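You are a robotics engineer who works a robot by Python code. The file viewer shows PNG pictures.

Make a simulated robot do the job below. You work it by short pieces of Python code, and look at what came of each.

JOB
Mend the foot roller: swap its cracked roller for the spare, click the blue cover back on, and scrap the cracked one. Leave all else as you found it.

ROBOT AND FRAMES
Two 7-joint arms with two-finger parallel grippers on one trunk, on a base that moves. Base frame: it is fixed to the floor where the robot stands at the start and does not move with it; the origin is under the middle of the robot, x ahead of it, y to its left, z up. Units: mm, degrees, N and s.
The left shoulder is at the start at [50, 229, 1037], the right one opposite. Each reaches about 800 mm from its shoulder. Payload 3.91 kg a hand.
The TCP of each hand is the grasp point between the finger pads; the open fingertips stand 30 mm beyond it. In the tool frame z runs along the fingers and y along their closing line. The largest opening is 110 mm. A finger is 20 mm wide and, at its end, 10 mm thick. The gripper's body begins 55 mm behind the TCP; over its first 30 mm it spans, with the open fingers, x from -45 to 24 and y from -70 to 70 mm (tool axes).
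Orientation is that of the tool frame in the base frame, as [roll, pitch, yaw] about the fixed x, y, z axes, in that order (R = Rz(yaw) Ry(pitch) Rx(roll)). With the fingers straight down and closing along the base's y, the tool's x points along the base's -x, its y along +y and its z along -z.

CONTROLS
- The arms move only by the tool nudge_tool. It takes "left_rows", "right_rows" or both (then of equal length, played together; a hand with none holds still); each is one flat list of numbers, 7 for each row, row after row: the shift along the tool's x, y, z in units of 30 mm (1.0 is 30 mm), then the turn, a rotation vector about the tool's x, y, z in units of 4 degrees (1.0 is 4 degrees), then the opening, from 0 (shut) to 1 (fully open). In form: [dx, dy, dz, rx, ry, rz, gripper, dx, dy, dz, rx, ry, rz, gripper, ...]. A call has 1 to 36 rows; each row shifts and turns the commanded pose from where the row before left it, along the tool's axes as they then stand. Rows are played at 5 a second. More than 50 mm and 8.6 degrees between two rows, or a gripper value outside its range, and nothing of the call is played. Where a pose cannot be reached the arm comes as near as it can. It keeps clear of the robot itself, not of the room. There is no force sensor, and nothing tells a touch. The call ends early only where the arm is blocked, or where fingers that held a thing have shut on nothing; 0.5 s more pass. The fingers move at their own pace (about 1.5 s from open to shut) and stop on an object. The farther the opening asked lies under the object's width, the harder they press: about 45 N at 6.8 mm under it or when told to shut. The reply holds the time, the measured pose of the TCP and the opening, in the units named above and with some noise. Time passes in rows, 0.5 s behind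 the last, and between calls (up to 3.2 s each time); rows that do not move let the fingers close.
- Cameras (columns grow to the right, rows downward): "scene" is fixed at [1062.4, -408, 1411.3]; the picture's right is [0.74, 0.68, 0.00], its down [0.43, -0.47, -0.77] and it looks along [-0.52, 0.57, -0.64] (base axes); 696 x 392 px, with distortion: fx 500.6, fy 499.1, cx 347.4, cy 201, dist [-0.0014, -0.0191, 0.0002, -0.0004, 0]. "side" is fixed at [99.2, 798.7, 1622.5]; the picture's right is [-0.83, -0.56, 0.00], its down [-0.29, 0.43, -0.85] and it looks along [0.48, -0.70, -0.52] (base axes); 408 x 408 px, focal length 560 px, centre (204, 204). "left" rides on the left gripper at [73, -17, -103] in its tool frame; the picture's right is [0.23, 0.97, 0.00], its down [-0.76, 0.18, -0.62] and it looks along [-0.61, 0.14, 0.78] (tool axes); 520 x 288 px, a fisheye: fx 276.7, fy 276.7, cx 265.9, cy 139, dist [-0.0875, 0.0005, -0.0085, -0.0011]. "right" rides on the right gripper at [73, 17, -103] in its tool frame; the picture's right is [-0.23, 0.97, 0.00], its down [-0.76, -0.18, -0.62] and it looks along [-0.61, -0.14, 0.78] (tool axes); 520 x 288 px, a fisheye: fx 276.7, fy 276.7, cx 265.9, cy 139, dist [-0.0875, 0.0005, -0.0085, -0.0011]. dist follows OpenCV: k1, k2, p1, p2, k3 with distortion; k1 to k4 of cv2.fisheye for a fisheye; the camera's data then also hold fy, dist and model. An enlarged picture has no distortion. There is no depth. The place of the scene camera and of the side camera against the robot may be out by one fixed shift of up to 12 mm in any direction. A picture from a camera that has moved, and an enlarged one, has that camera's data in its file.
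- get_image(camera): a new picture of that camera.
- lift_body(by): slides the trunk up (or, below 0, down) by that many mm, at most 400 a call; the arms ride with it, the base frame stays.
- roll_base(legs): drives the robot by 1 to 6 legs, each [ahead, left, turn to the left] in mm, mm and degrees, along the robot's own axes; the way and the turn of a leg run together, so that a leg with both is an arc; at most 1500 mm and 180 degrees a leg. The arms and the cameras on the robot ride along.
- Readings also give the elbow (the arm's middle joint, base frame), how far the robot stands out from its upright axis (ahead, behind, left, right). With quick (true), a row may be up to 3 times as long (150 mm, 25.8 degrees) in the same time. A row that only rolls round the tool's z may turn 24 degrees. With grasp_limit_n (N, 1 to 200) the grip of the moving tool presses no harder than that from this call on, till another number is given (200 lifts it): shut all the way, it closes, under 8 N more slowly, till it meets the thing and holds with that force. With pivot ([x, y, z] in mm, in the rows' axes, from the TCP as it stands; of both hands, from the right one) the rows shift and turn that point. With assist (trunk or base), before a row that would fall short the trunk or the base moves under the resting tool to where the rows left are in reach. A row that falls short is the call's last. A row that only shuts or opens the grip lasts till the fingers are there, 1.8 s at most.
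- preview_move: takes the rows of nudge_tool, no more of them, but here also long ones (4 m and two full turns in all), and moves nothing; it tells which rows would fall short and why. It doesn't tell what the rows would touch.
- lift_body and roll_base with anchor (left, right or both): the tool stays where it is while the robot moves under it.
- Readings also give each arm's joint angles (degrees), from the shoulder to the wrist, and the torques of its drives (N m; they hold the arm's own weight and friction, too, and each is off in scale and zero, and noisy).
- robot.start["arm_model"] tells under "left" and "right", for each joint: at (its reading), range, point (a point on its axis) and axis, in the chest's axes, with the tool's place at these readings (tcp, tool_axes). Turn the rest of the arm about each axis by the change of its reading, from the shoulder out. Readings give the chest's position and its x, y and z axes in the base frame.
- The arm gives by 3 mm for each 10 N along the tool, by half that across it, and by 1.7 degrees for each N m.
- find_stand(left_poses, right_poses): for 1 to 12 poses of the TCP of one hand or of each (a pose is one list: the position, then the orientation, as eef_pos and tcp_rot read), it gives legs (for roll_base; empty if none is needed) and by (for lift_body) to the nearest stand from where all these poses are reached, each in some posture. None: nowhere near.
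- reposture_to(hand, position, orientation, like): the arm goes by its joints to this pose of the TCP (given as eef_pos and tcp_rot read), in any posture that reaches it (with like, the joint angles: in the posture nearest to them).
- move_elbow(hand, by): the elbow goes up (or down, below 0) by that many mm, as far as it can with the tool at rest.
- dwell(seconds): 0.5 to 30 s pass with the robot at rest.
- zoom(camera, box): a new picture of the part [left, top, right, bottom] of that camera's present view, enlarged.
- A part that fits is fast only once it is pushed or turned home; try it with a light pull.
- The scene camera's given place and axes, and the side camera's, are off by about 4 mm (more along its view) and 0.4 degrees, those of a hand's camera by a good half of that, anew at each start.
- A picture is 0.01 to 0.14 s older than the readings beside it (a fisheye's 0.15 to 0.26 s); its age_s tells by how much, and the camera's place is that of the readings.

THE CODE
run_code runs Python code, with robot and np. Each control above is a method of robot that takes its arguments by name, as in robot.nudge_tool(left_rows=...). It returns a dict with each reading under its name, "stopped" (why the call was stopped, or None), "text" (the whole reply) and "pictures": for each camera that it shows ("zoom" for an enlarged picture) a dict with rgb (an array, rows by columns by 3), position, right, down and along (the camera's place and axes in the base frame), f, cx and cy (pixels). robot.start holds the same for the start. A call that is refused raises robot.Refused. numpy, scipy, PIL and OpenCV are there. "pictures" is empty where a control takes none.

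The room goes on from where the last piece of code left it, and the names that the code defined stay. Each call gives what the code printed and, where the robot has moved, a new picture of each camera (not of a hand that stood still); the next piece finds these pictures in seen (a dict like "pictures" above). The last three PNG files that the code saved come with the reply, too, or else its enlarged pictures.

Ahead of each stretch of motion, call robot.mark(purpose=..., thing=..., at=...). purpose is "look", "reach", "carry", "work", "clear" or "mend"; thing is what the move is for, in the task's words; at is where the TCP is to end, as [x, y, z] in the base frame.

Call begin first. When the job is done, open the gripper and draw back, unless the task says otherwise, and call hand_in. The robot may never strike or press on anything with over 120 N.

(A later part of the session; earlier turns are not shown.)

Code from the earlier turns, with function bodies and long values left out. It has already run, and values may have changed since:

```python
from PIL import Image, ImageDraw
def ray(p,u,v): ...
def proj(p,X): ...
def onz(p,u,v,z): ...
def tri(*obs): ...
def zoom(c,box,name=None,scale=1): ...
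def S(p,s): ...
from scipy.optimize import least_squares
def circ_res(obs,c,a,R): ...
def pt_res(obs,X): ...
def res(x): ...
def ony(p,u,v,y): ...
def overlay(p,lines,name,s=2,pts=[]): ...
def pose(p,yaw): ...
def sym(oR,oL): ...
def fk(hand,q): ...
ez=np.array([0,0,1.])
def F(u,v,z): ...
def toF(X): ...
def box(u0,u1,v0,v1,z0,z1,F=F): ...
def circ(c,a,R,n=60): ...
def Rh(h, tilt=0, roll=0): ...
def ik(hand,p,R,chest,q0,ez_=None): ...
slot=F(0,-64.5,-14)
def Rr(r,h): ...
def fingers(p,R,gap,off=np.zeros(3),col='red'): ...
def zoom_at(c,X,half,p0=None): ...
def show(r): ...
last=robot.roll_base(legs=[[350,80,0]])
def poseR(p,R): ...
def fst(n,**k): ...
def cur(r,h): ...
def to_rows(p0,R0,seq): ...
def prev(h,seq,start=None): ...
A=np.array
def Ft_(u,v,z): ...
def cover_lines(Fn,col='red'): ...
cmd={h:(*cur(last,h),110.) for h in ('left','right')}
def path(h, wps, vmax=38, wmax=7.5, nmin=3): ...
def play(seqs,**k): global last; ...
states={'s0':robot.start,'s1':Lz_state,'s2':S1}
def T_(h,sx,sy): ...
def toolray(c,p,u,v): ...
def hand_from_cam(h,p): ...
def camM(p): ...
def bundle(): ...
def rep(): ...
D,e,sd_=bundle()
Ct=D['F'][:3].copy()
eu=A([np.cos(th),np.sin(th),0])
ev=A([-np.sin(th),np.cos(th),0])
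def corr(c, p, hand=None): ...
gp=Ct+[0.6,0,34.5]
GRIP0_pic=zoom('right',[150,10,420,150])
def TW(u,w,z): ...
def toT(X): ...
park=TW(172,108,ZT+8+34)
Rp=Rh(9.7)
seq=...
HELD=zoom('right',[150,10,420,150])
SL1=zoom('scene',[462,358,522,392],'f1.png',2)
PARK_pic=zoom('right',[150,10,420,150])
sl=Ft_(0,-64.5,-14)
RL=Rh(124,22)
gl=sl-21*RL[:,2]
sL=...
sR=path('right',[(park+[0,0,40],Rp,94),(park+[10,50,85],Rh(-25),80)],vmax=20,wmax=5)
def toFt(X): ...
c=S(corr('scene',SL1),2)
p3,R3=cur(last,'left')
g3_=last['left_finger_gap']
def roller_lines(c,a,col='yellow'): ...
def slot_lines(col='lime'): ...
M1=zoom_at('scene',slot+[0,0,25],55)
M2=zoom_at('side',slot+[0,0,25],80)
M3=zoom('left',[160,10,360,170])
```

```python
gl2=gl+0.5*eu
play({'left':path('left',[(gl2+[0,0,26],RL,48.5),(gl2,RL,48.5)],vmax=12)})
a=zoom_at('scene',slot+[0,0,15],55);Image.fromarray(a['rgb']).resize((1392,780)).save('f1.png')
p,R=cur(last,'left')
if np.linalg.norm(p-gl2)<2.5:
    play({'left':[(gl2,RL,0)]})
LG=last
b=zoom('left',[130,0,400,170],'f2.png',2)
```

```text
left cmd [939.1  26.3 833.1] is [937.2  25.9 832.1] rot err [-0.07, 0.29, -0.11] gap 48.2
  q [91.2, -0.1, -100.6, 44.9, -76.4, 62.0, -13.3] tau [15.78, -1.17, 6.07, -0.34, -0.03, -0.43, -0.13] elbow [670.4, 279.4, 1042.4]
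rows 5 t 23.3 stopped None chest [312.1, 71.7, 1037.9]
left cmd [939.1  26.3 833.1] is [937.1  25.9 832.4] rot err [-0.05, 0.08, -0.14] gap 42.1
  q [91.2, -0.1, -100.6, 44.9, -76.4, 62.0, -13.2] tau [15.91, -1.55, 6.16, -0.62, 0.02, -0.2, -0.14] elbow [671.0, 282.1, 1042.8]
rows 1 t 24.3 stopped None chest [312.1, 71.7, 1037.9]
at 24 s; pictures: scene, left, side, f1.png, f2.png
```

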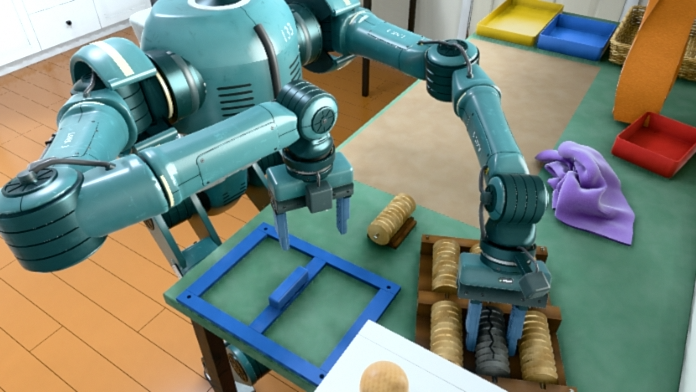

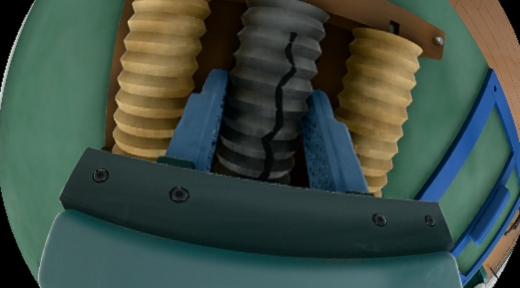

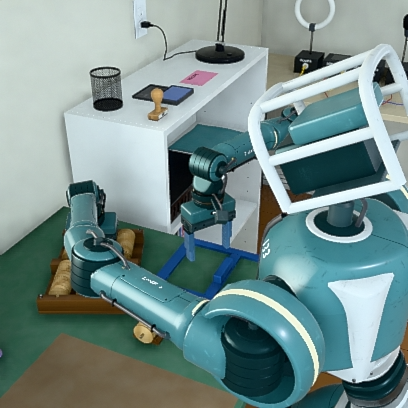

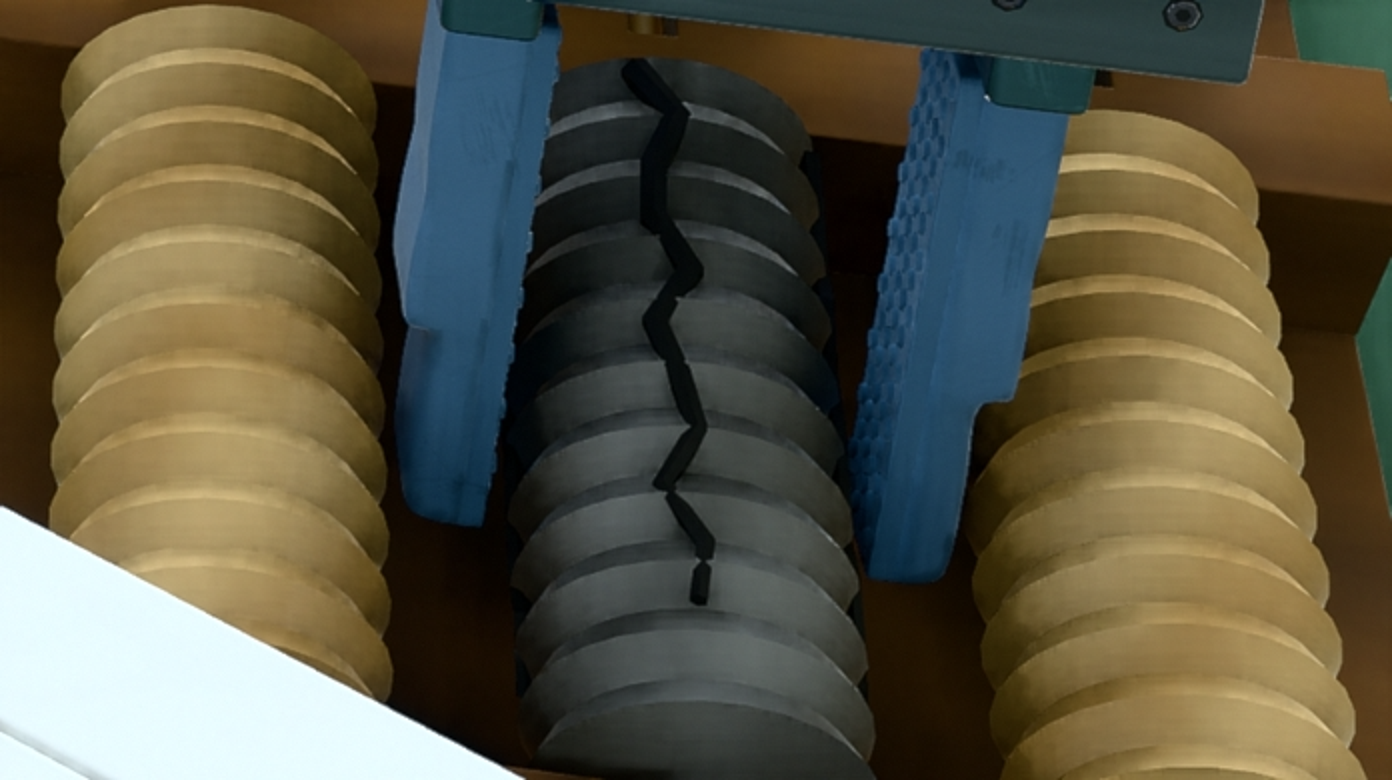

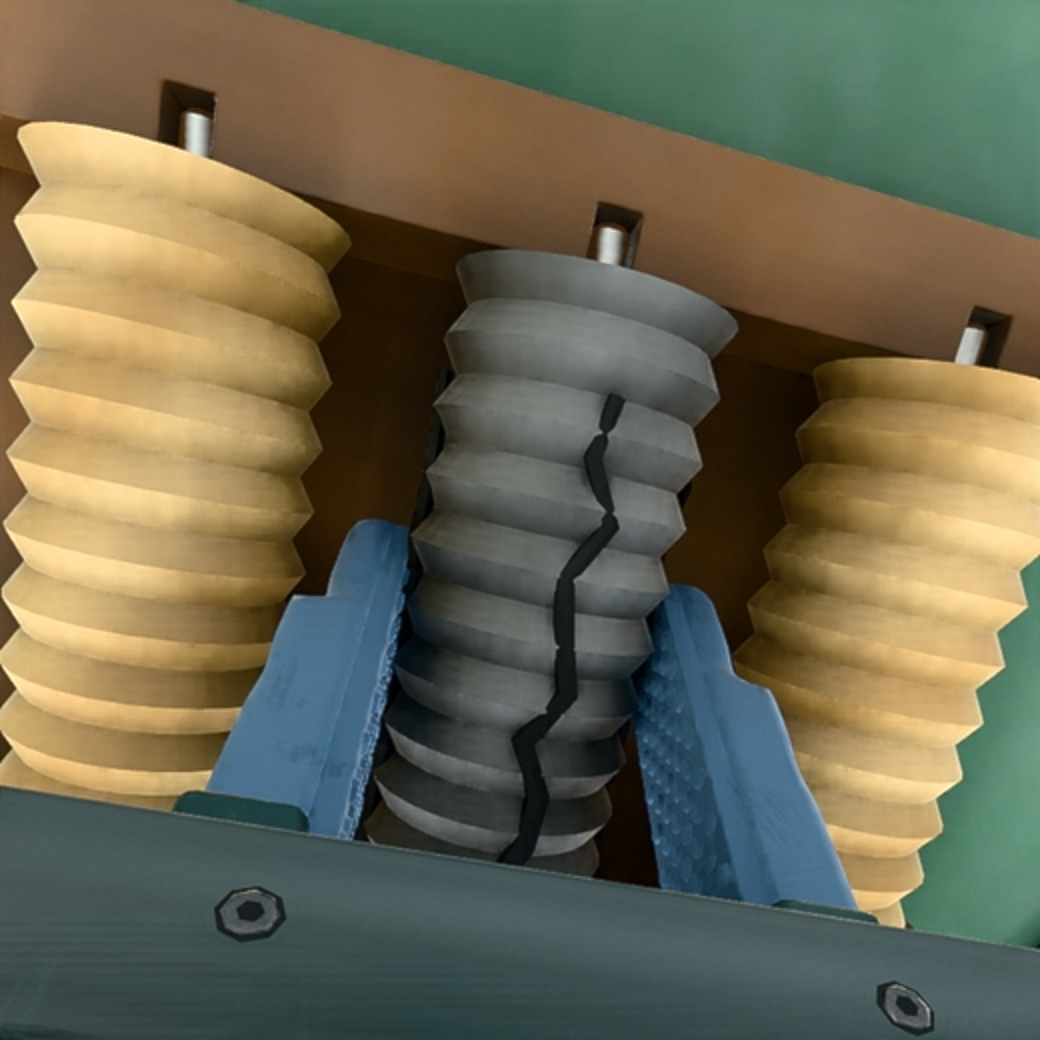

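```python
l0=A([937.7,26.0,833.1])
waitL=A([825,550,950.]);RwL=Rh(205,22)
sA=[(l0+[0,0,z],RL,0) for z in (3,8,15)]
sv=cmd['left'];cmd['left']=sA[-1]
sB=path('left',[(l0+[-4,6,62],Rh(125,22),0),(A([880,220,940.]),Rh(155,22),0),(waitL,RwL,0)],vmax=38)
cmd['left']=sv
sL=sA+sB
sp=(D['tipA']+D['tipB'])/2;d=D['tipB']-D['tipA'];sa=np.degrees(np.arctan2(d[1],d[0]));print(sp,sa)
RS=Rh(sa-180);gs=sp+[0,0,21]
sR=path('right',[(gs+[-2,-25,68],Rh(-76),62),(gs+[0,0,45],RS,60)],vmax=28,wmax=7)
sR=[cmd['right']]*(len(sL)-len(sR))+sR
print(len(sL),prev('left',sL,cmd['left'][:2]),prev('right',sR,cmd['right'][:2]))
print(A([np.r_[a[0],b[0]] for a,b in zip(sL,sR)]))
```

```text
[677.3 136.1 809.1] 99.6027256995904
21 every row is in reach every row is in reach
[[937.7  26.  836.1 663.1 -41.3 906.6]
 [937.7  26.  841.1 663.1 -41.3 906.6]
 [937.7  26.  848.1 663.1 -41.3 906.6]
 [937.   26.5 862.7 663.1 -41.3 906.6]
 [934.8  30.  888.6 663.1 -41.3 906.6]
 [929.4  42.  905.5 663.1 -41.3 906.6]
 [920.3  69.3 917.5 663.1 -41.3 906.6]
 [909.  107.3 926.8 663.1 -41.3 906.6]
 [897.1 150.6 933.6 663.1 -41.3 906.6]
 [886.1 193.4 938.1 663.1 -41.3 906.6]
 [877.6 231.  940.6 663.1 -41.3 906.6]
 [870.1 266.7 942.6 663.7 -33.5 906.6]
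 [862.8 302.7 944.3 665.  -18.  906.5]
 [855.8 338.8 945.8 666.8   5.2 906. ]
 [849.3 375.2 947.1 668.6  28.3 905.2]
 [843.1 411.8 948.2 670.5  51.4 904. ]
 [837.4 448.7 949.  672.3  74.3 902.2]
 [832.3 485.8 949.6 674.1  97.2 899.9]
 [828.4 517.8 949.9 675.7 116.7 895.7]
 [826.1 539.2 950.  676.7 129.7 882.5]
 [825.  550.  950.  677.3 136.1 875.1]]
at 24 s; pictures: scene, side
```

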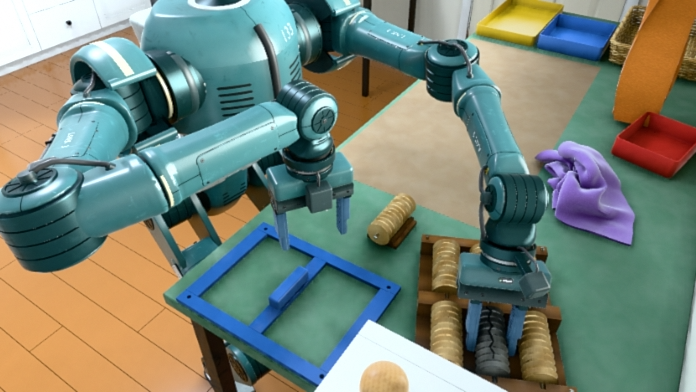

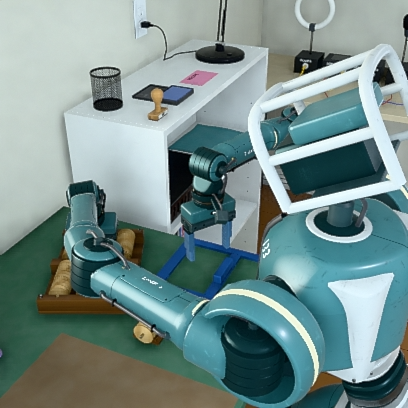

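```python
robot.mark(purpose='carry',thing='cracked roller',at=[float(x) for x in waitL])
play({'left':sL,'right':sR})
states['s5']=last;p5,R5=cur(last,'right');g5=last['right_finger_gap'];sax=A([np.cos(np.radians(sa)),np.sin(np.radians(sa)),0])
N1=zoom_at('scene',sp+[-7,3,25],65);N2=zoom_at('side',sp+[-7,3,25],80);N3=zoom('right',[160,0,390,170])
overlay(corr('scene',N1),fingers(p5,R5,g5)+roller_lines(sp,sax),'f1.png',2);overlay(corr('right',N3),fingers(p5,R5,g5)+roller_lines(sp,sax),'f3.png',2.5)
E1=zoom('scene',[410,290,580,392]);overlay(corr('scene',E1),slot_lines(),'f2.png',2)
```

```text
left cmd [825. 550. 950.] is [826.1 549.3 947.9] rot err [-0.13, 0.27, -0.1] gap 42.1
  q [123.5, 70.2, -117.2, 88.8, -93.7, 78.5, 42.2] tau [9.0, -7.83, 8.38, -0.65, -0.49, -0.34, 0.0] elbow [469.2, 586.3, 1095.5]
right cmd [677.3 136.1 875.1] is [676.  136.4 875.9] rot err [0.02, -0.1, 0.2] gap 60.4
  q [99.7, 4.9, -94.5, 98.0, -80.9, 84.9, -7.5] tau [11.6, 1.6, 6.57, -1.56, 0.09, 0.2, 0.04] elbow [668.5, -162.2, 1089.0]
rows 21 t 29.0 stopped None chest [312.1, 71.7, 1038.0]
at 29 s; pictures: scene, right, left, side, f1.png, f3.png, f2.png
```

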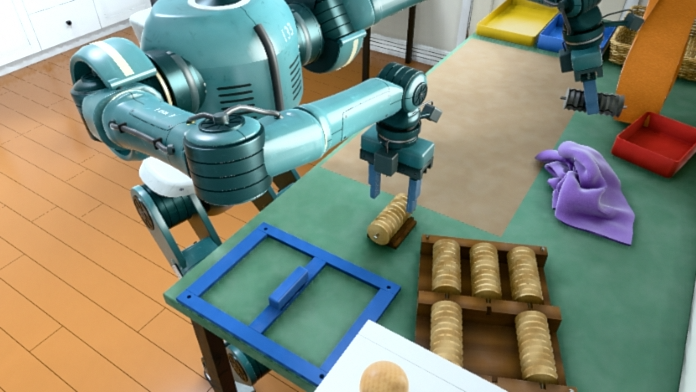

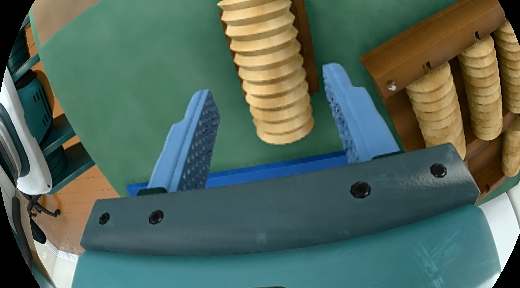

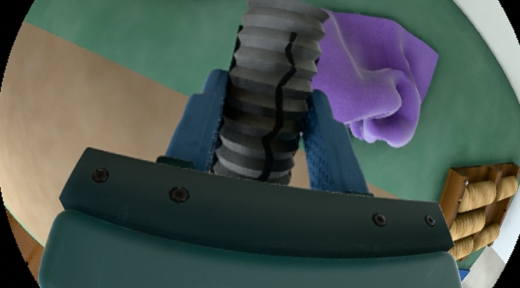

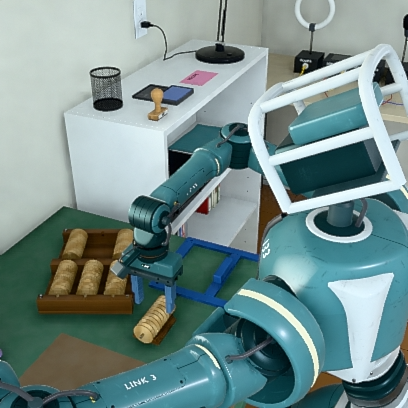

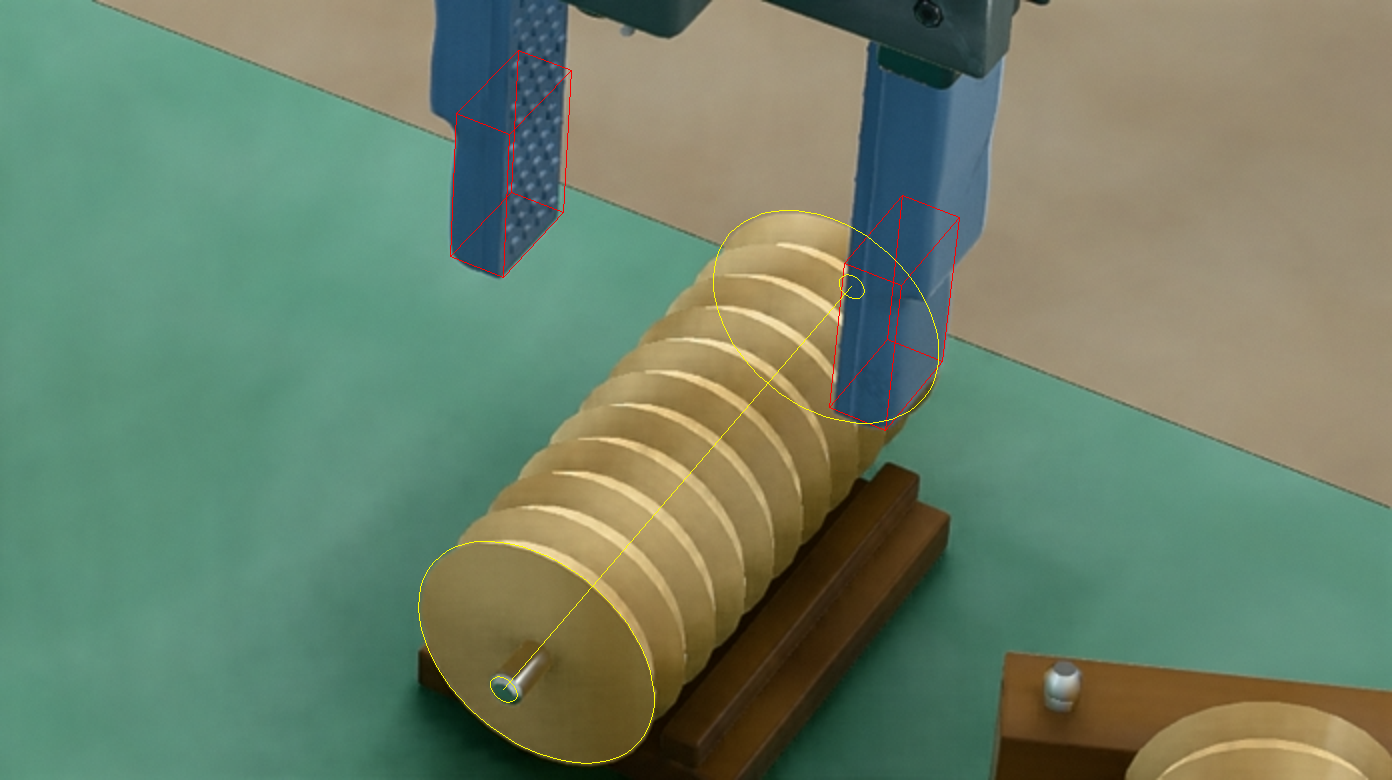

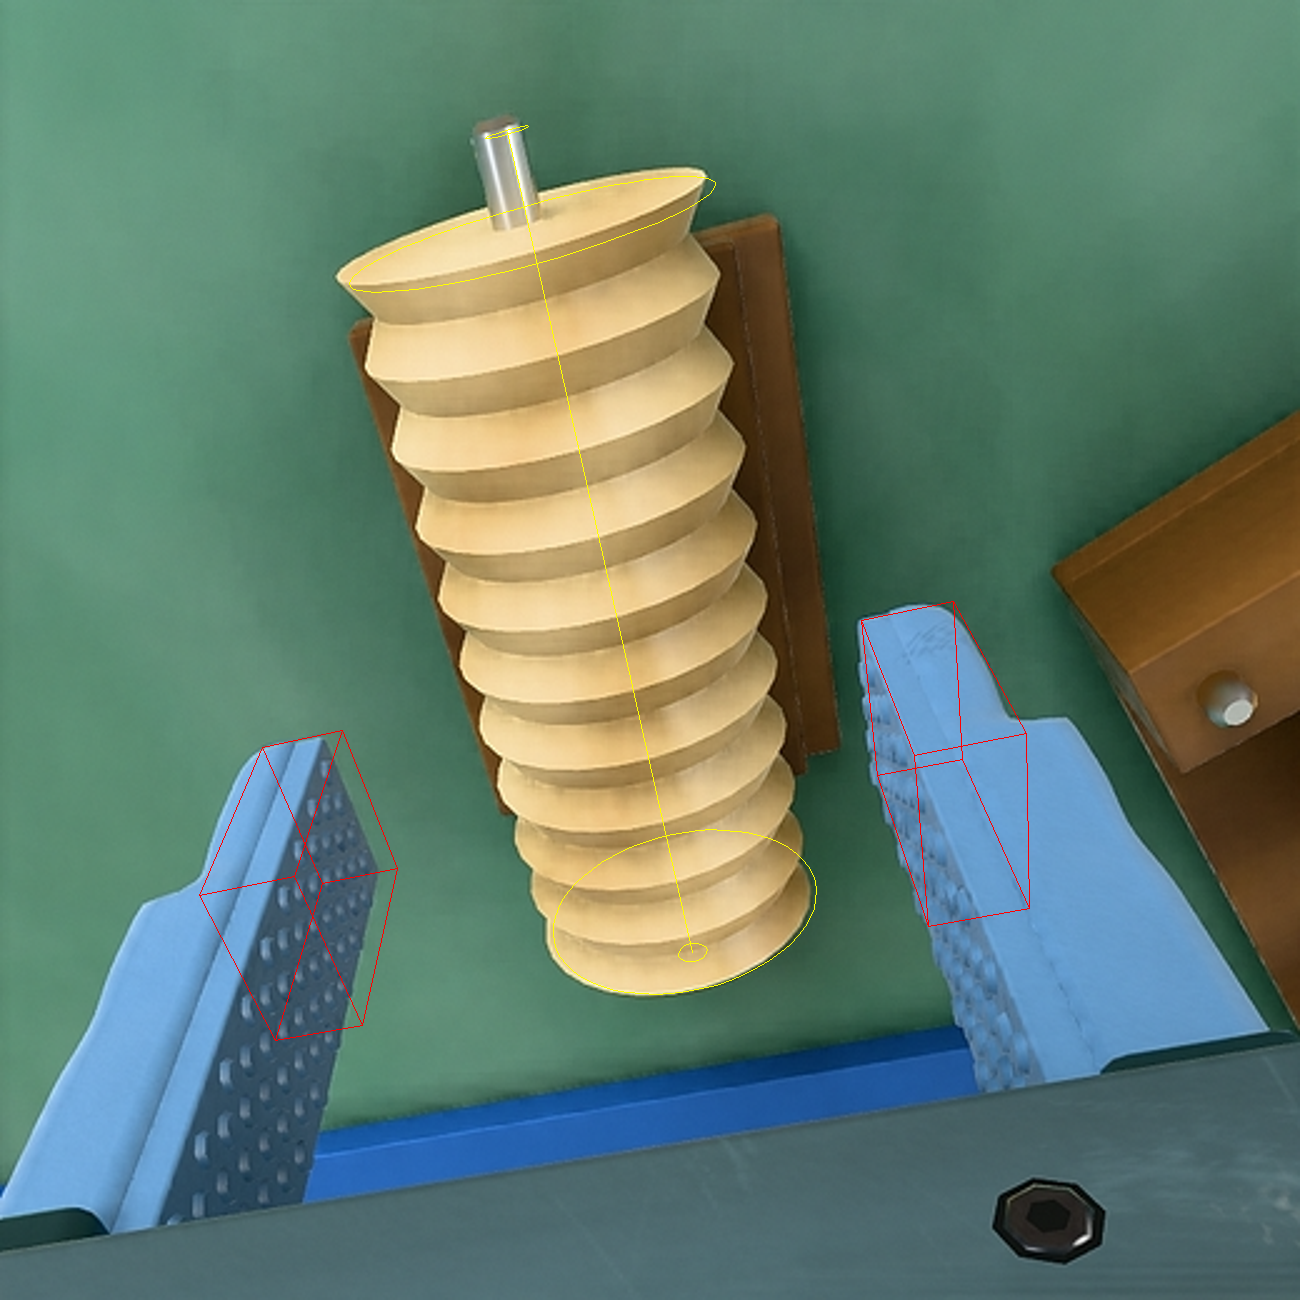

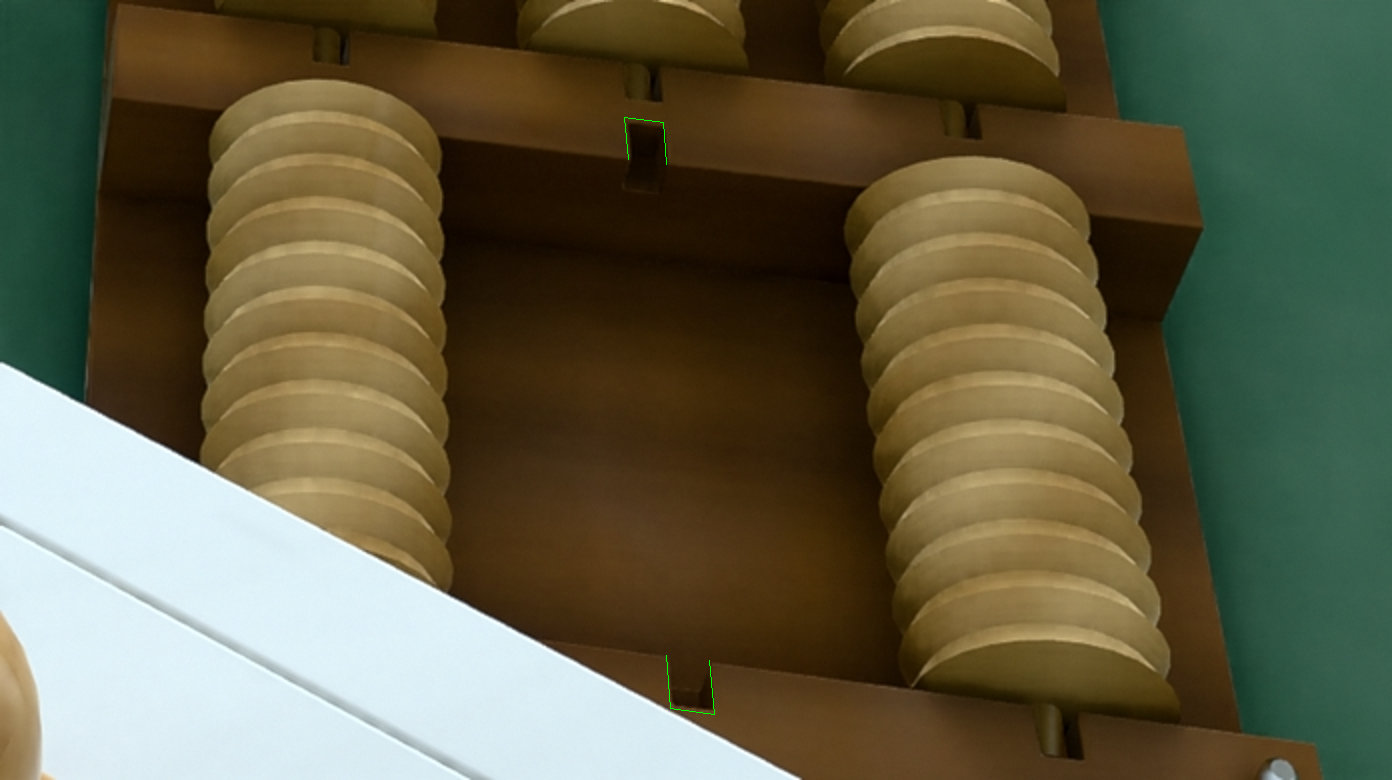

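```python
E2=zoom('side',[70,215,140,285]);E3=zoom('scene',[462,358,522,392]);E4=zoom('scene',[440,290,540,346])
robot.mark(purpose='reach',thing='spare roller',at=[float(x) for x in gs])
play({'right':path('right',[(gs+[0.3,0,0],RS,56)],vmax=15)+[(gs+[0.3,0,0],RS,0)]})
SG=last;p6,R6=cur(last,'right')
N4=zoom('right',[150,0,400,170]);overlay(corr('right',N4),roller_lines(sp,sax),'f3.png',2.5)
N5=zoom_at('scene',sp+[-7,3,10],55);overlay(corr('scene',N5),fingers(p6,R6,44)+roller_lines(sp,sax),'f1.png',2)
print(hand_from_cam('right',N4)[0],R6.T@(sp-p6),np.round(R6.T@sax,4).tolist())
```

```text
right cmd [677.6 136.1 830.1] is [675.9 135.3 831.3] rot err [-0.1, -0.02, 0.1] gap 41.9
  q [95.6, 4.4, -98.6, 98.3, -85.6, 81.1, -6.7] tau [12.05, 2.07, 6.57, -0.7, 0.12, 0.13, -0.02] elbow [672.1, -161.6, 1063.9]
rows 5 t 31.2 stopped None chest [312.1, 71.7, 1038.0]
[674.7 136.2 830. ] [ 0.6  1.5 22.2] [1.0, 0.0017, -0.0017]
at 31 s; pictures: scene, right, side, f3.png, f1.png
```

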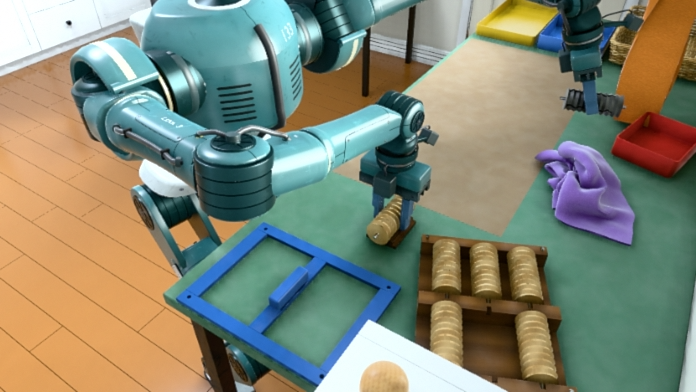

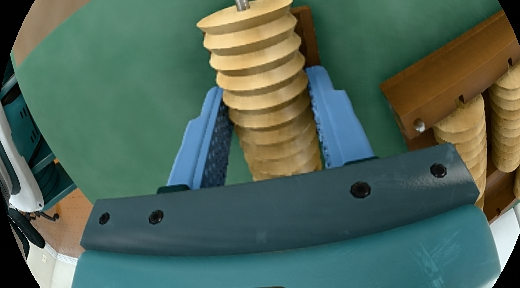

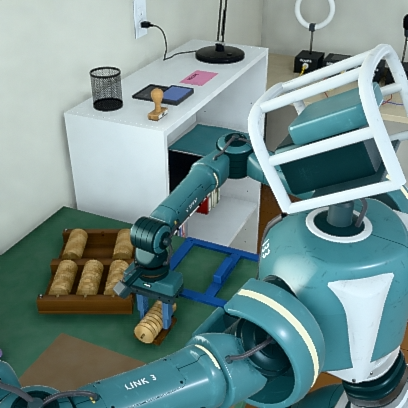

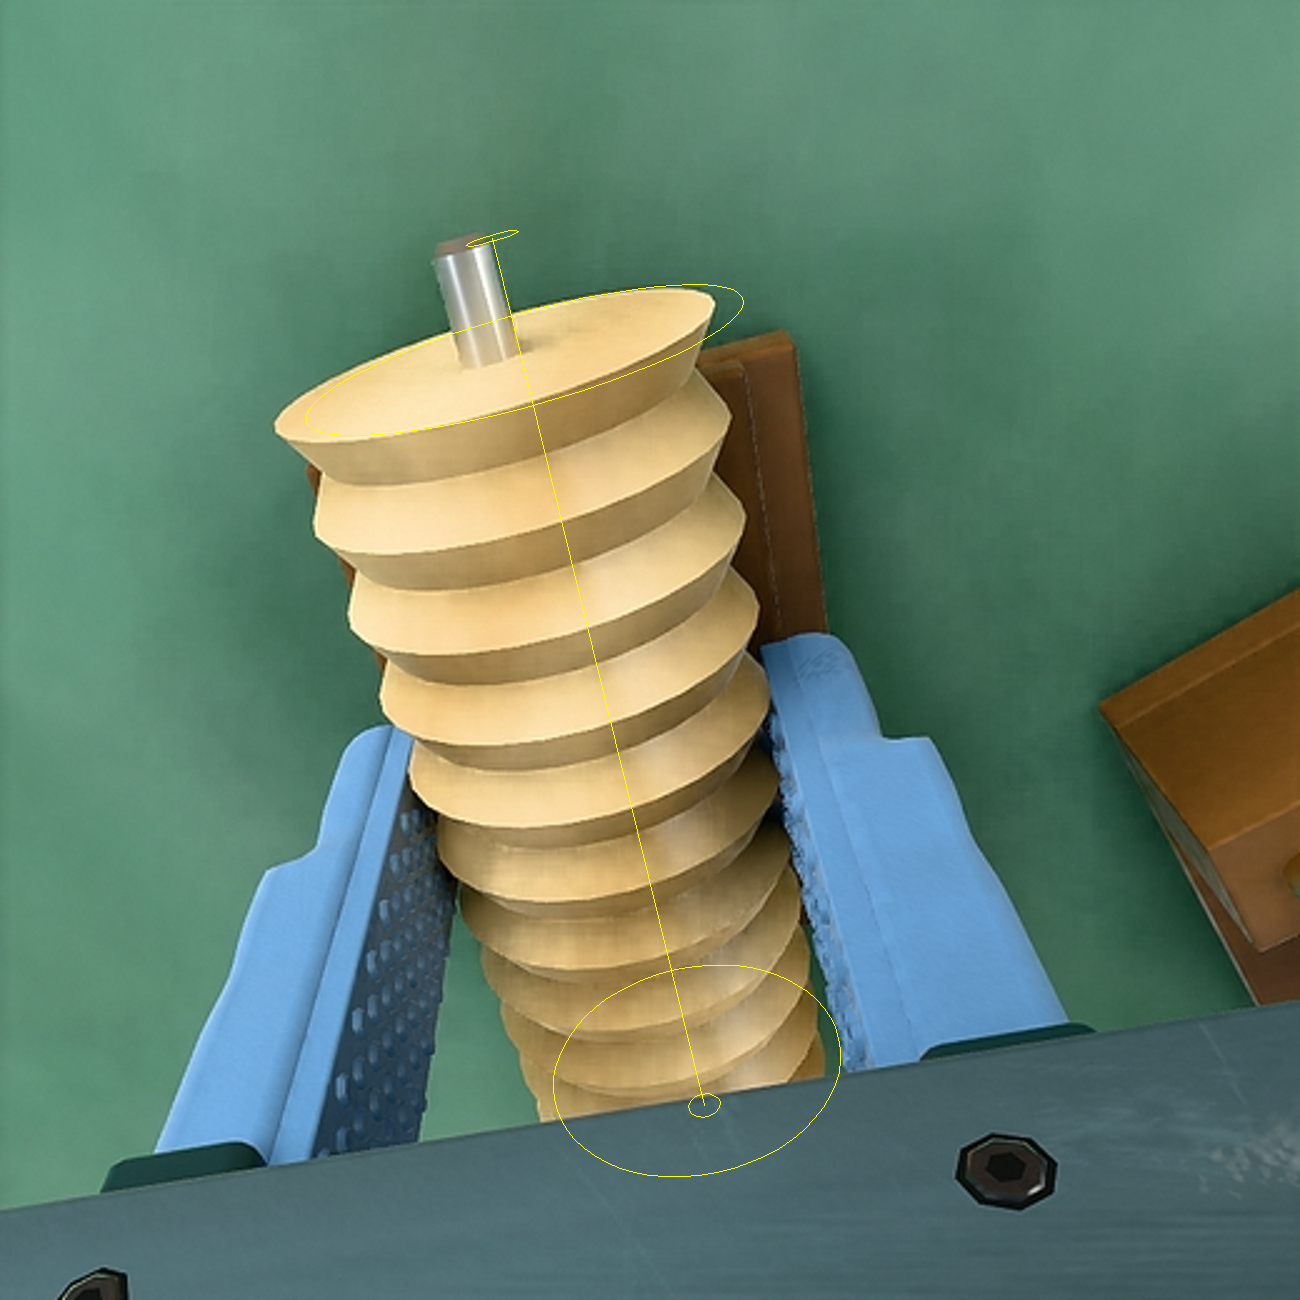

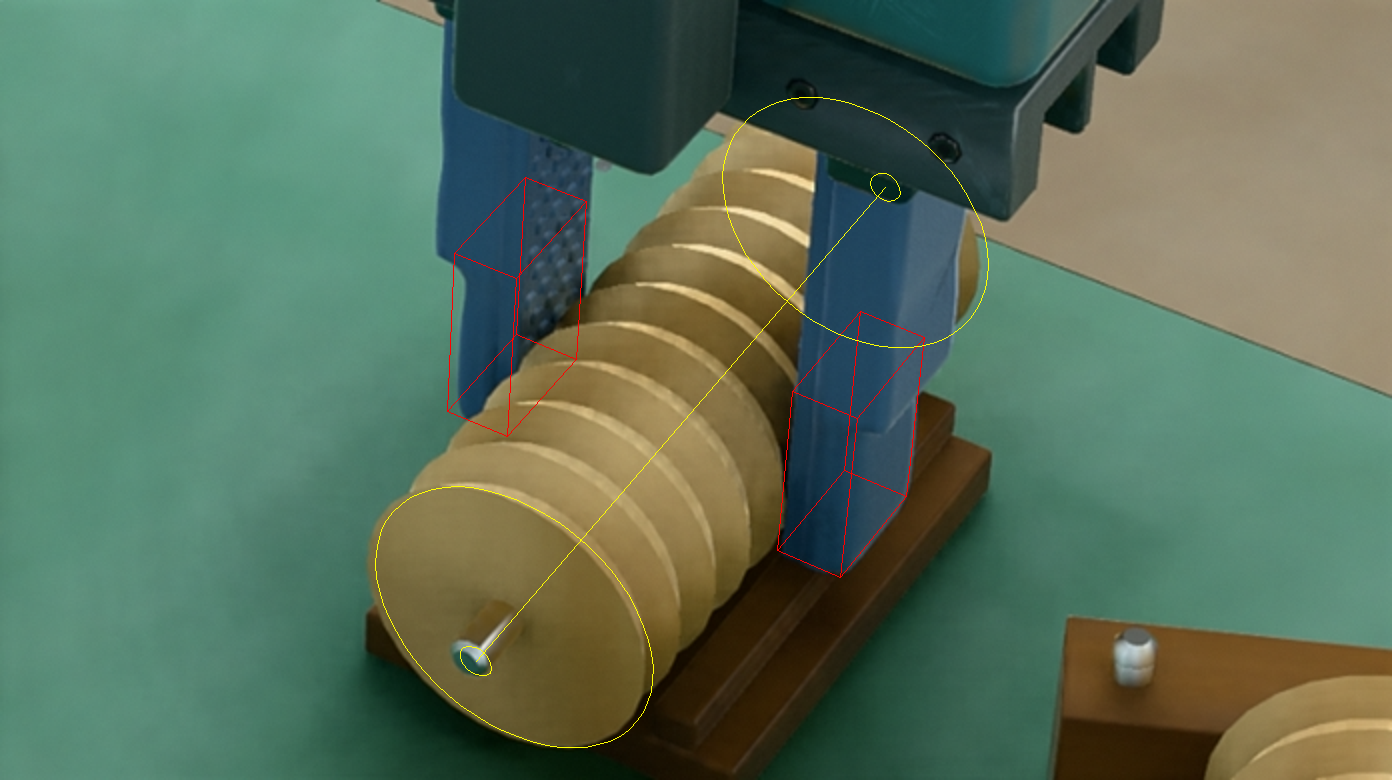

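```python
RI=Rh(-56,0,-5);inh=A([0.3,0,21.3]);gi=sl-RI@inh;print(gi)
robot.mark(purpose='carry',thing='spare roller',at=[float(x) for x in gi])
seq=path('right',[(gs+[3,0,42],Rh(-79.5),0),(A([790,85,900.]),Rh(-68,0,-2.5),0),(gi+[-12,3,58],Rh(-56.5,0,-5),0),(gi+[0,0,32],RI,0)],vmax=32)
print(A([s[0] for s in seq]))
play({'right':seq})
def look_slot(n=''):
    global V1,V2,V3
    p,R=cur(last,'right');c=p+R@inh;a=R[:,0];print('roller by readings',toFt(c))
    V1=zoom('scene',[455,345,538,392]);V2=zoom_at('side',slot+50*ev+[0,0,15],45);V3=zoom('right',[200,0,300,70])
    overlay(corr('scene',V1),slot_lines(),'f1.png',2);overlay(corr('side',V2),slot_lines(),'f2.png',3);overlay(corr('right',V3),slot_lines(),'f3.png',2.5)
look_slot()
```

```text
[941.7  18.2 834.8]
[[677.7 136.1 842.2]
 [679.  136.1 863.9]
 [685.6 134.3 878.9]
 [707.7 124.2 888.6]
 [739.4 109.  895.5]
 [772.8  93.1 899.4]
 [801.4  79.6 900. ]
 [831.2  65.3 899.6]
 [861.9  50.4 898.8]
 [891.   36.7 897.3]
 [915.7  26.1 895.1]
 [931.4  20.8 892. ]
 [938.7  18.8 876.5]
 [941.7  18.2 866.8]]
right cmd [941.7  18.2 866.8] is [942.5  18.7 866.5] rot err [0.19, 0.25, 0.1] gap 41.9
  q [93.0, 1.7, -93.4, 36.8, -85.5, 85.5, -88.9] tau [17.41, 1.48, 4.31, -0.62, 0.03, 0.0, 0.04] elbow [670.2, -144.7, 1053.2]
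rows 14 t 34.4 stopped None chest [312.2, 71.8, 1038.0]
roller by readings [  0.9 -64.4  17.7]
at 34 s; pictures: scene, right, side, f1.png, f2.png, f3.png
```

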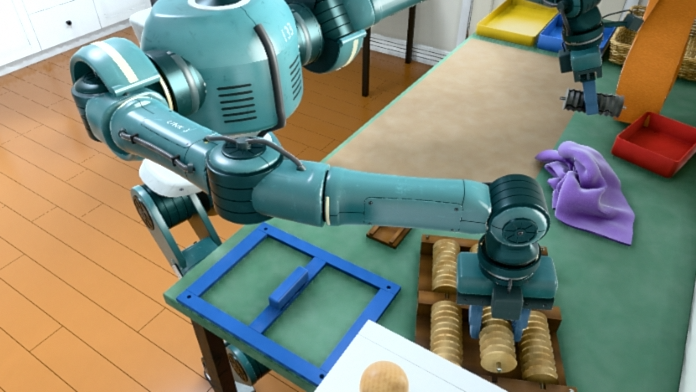

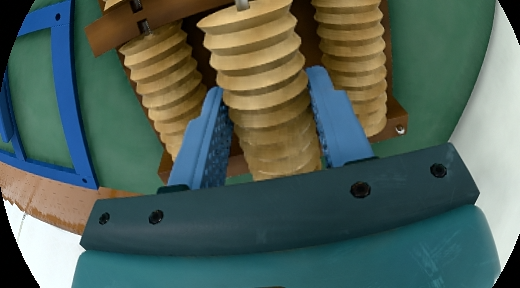

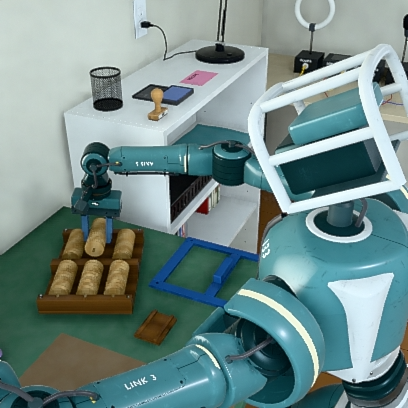

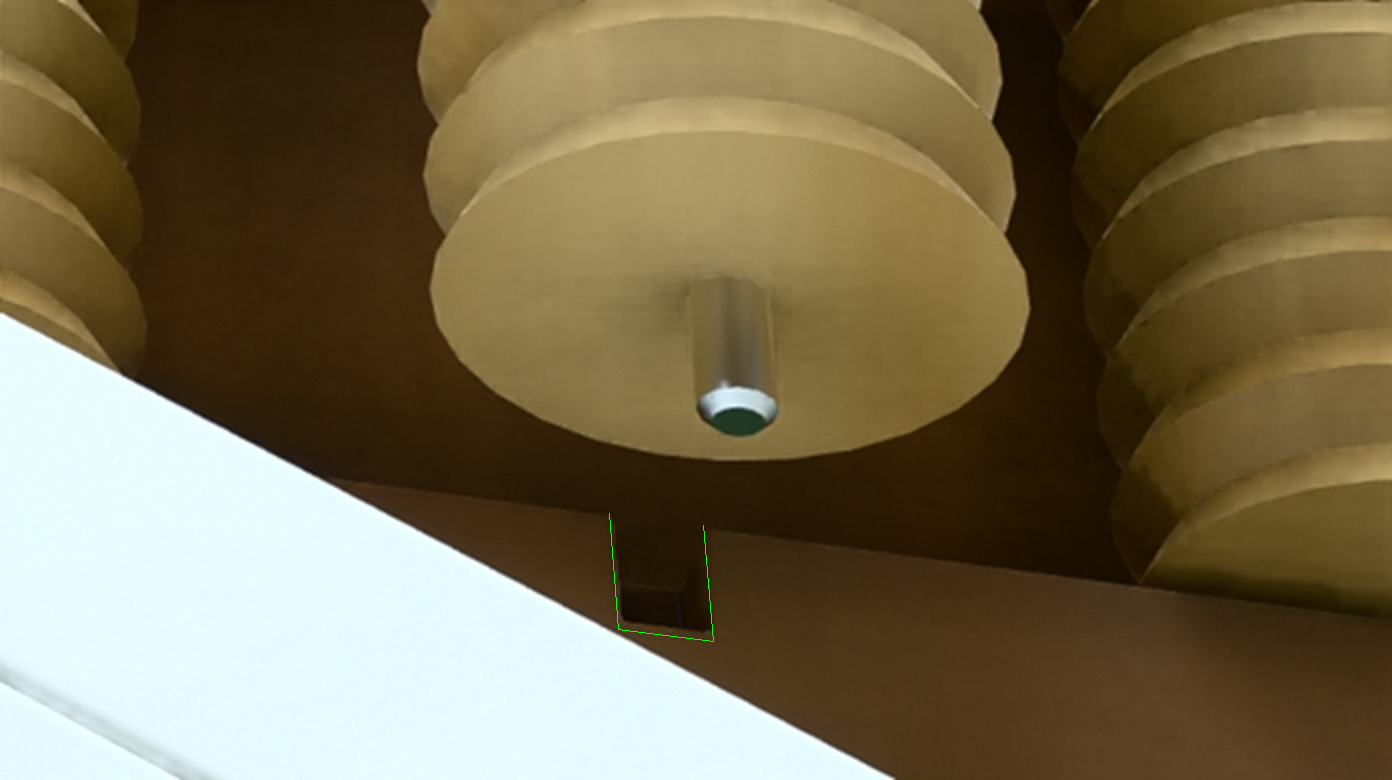

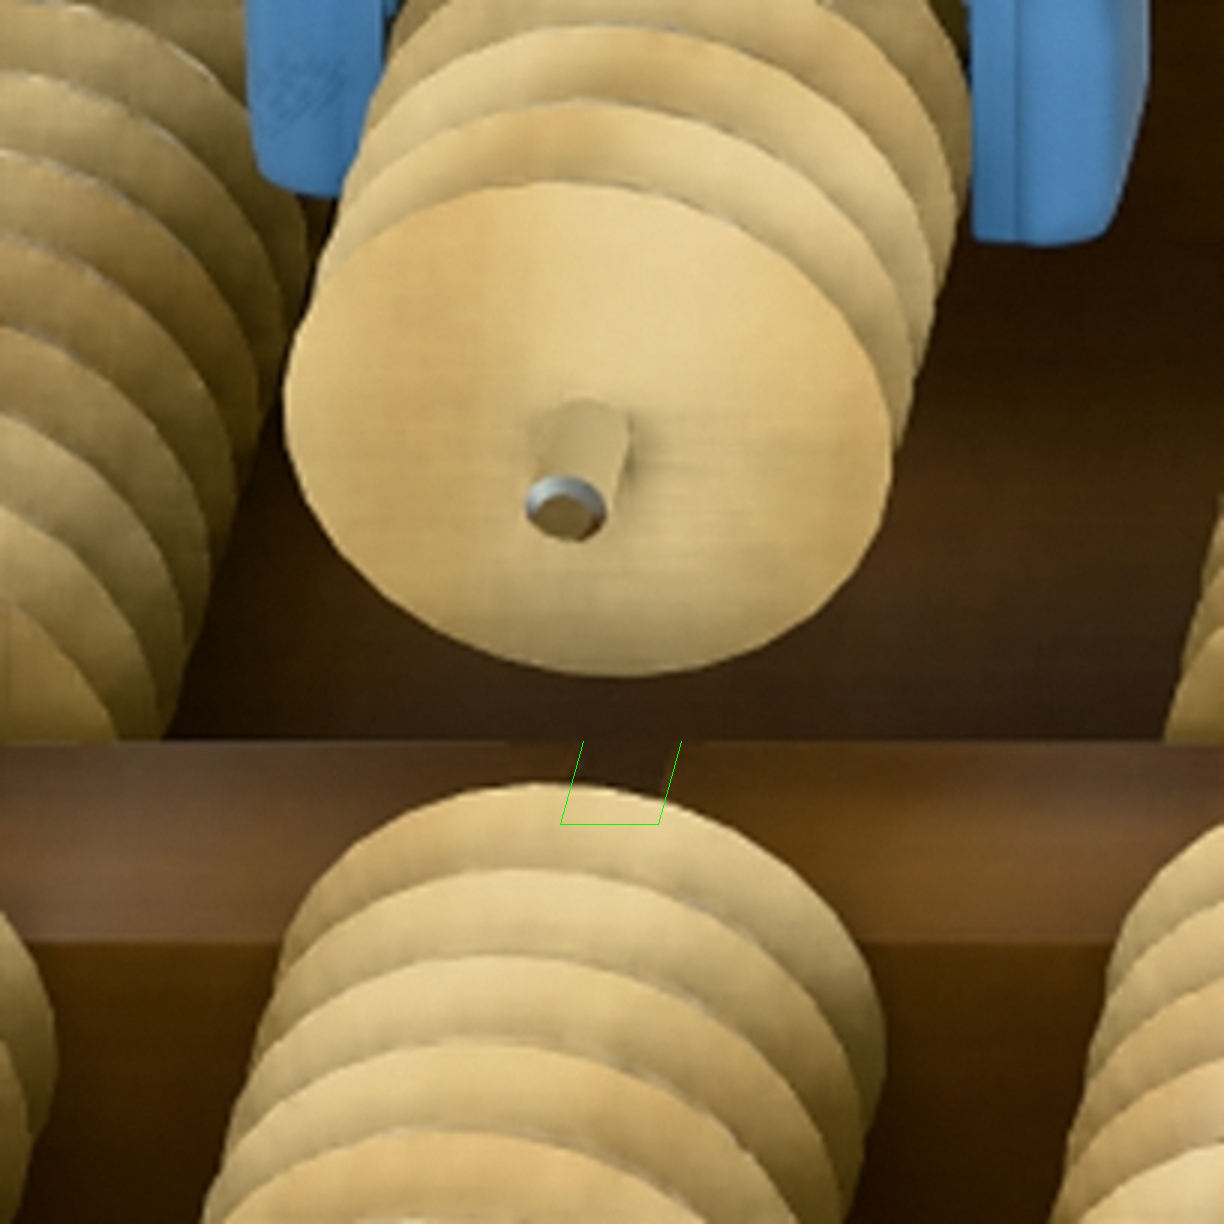

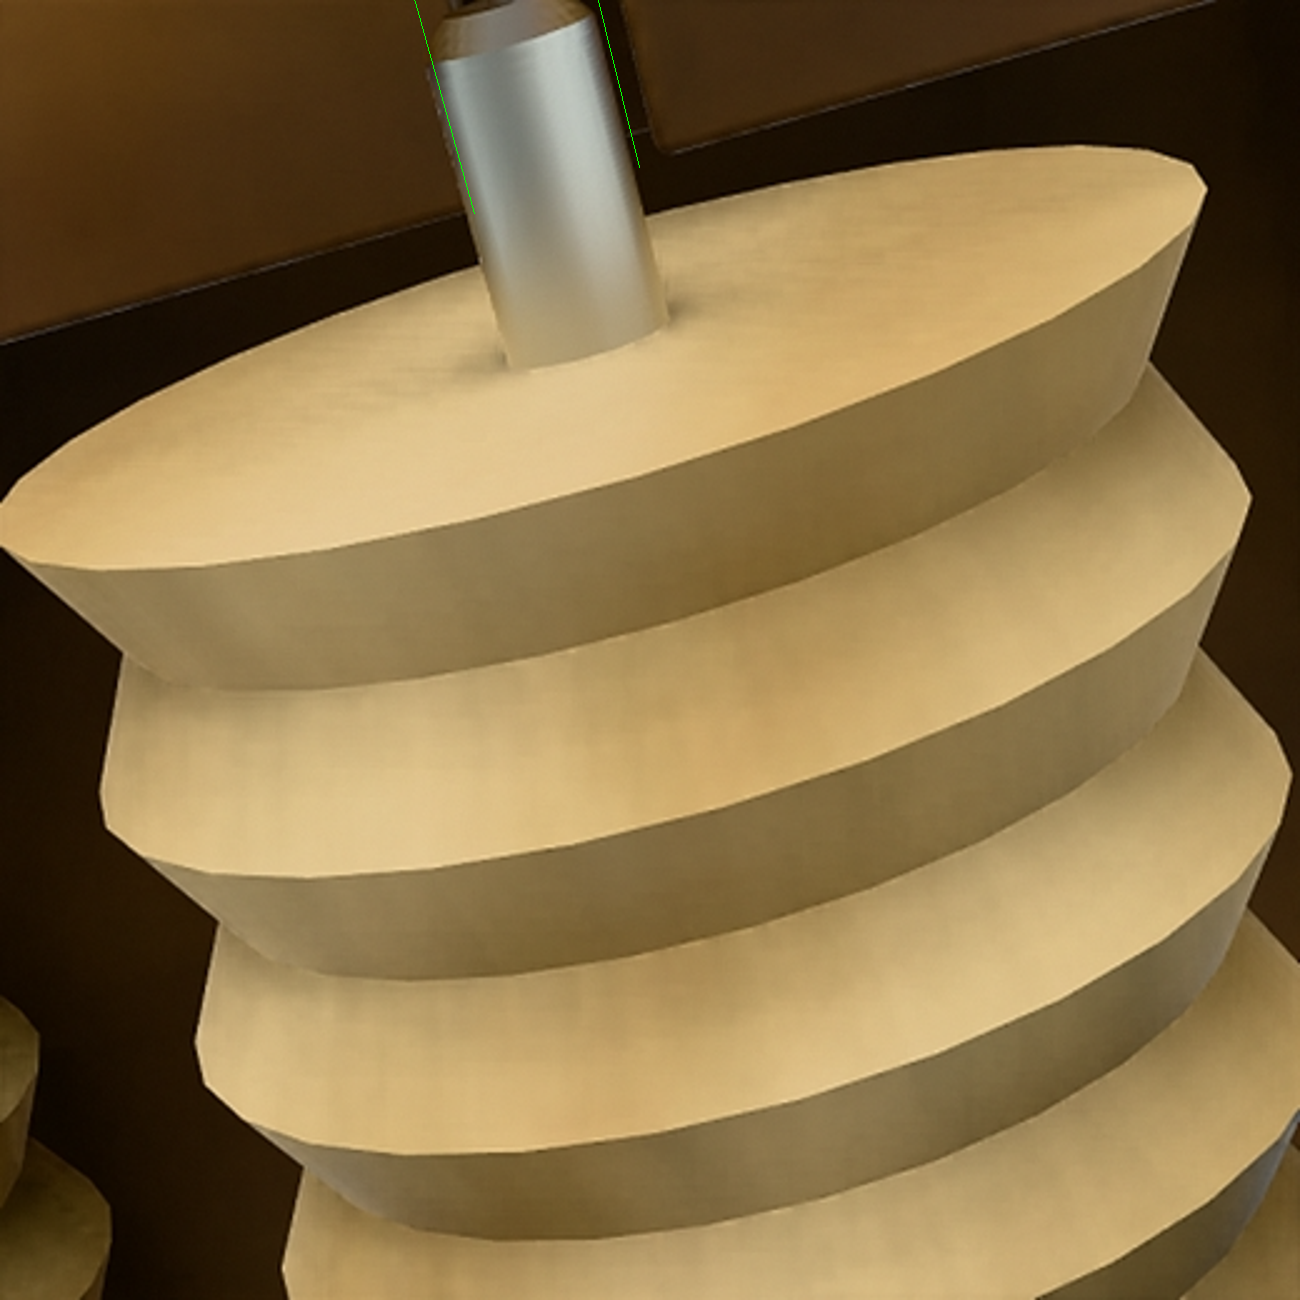

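```python
def fit_roller(tipS,tipD,edgeS=[],edgeD=[]):
    vs,vd=S(corr('scene',V1),2),S(corr('side',V2),3);p,R=cur(last,'right');pit=R[2,0]
    def res(x):
        c=Ft_(*x[:3]);a=np.cos(x[3])*ev-np.sin(x[3])*eu+pit*ez
        r=pt_res(vs(*tipS),c-59.7*a)+pt_res(vd(*tipD),c+59.7*a)
        r+=[circ_res(vs(*q),c-49.8*a,a,21.95)*.7 for q in edgeS]+[circ_res(vd(*q),c+49.8*a,a,21.95)*.7 for q in edgeD]
        return r
    s=least_squares(res,[0,-64.5,10,0]);print('u,v,z',np.round(s.x[:3],2).tolist(),'yaw',round(np.degrees(s.x[3]),2),'pitch',round(np.degrees(pit),2),np.round(s.fun,2).tolist());return s.x
fit_roller((738,421),(564,515),[(431,290),(1030,305),(735,460),(730,131)],[(285,395),(892,470),(620,677),(560,182)])
fit_roller((738,421),(564,515))
```

```text
u,v,z [0.77, -63.96, 18.2] yaw -0.06 pitch 0.3 [0.01, -0.35, 0.04, -0.13, 0.03, 0.1, 0.07, 0.34, 0.01, 0.09, 0.09, 0.22]
u,v,z [0.86, -64.19, 17.87] yaw -0.09 pitch 0.3 [-0.0, 0.0, -0.0, 0.0]
at 34 s; pictures: none, as the robot has not moved
```

```python
gi2=gi-0.3*eu-0.5*ev
play({'right':[(gi2+[0,0,z],RI,0) for z in (26,19,14,11.5)]})
look_slot()
```

```text
right cmd [941.7  17.7 846.3] is [941.1  18.  845.7] rot err [0.05, 0.28, -0.1] gap 41.9
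  q [91.1, 2.2, -94.0, 37.9, -86.2, 83.6, -88.3] tau [17.81, 1.95, 4.26, -0.64, 0.0, -0.04, 0.03] elbow [672.8, -148.1, 1045.3]
rows 4 t 35.6 stopped None chest [312.2, 71.8, 1038.0]
roller by readings [ -0.7 -64.3  -3.1]
at 36 s; pictures: scene, right, side, f1.png, f2.png, f3.png
```

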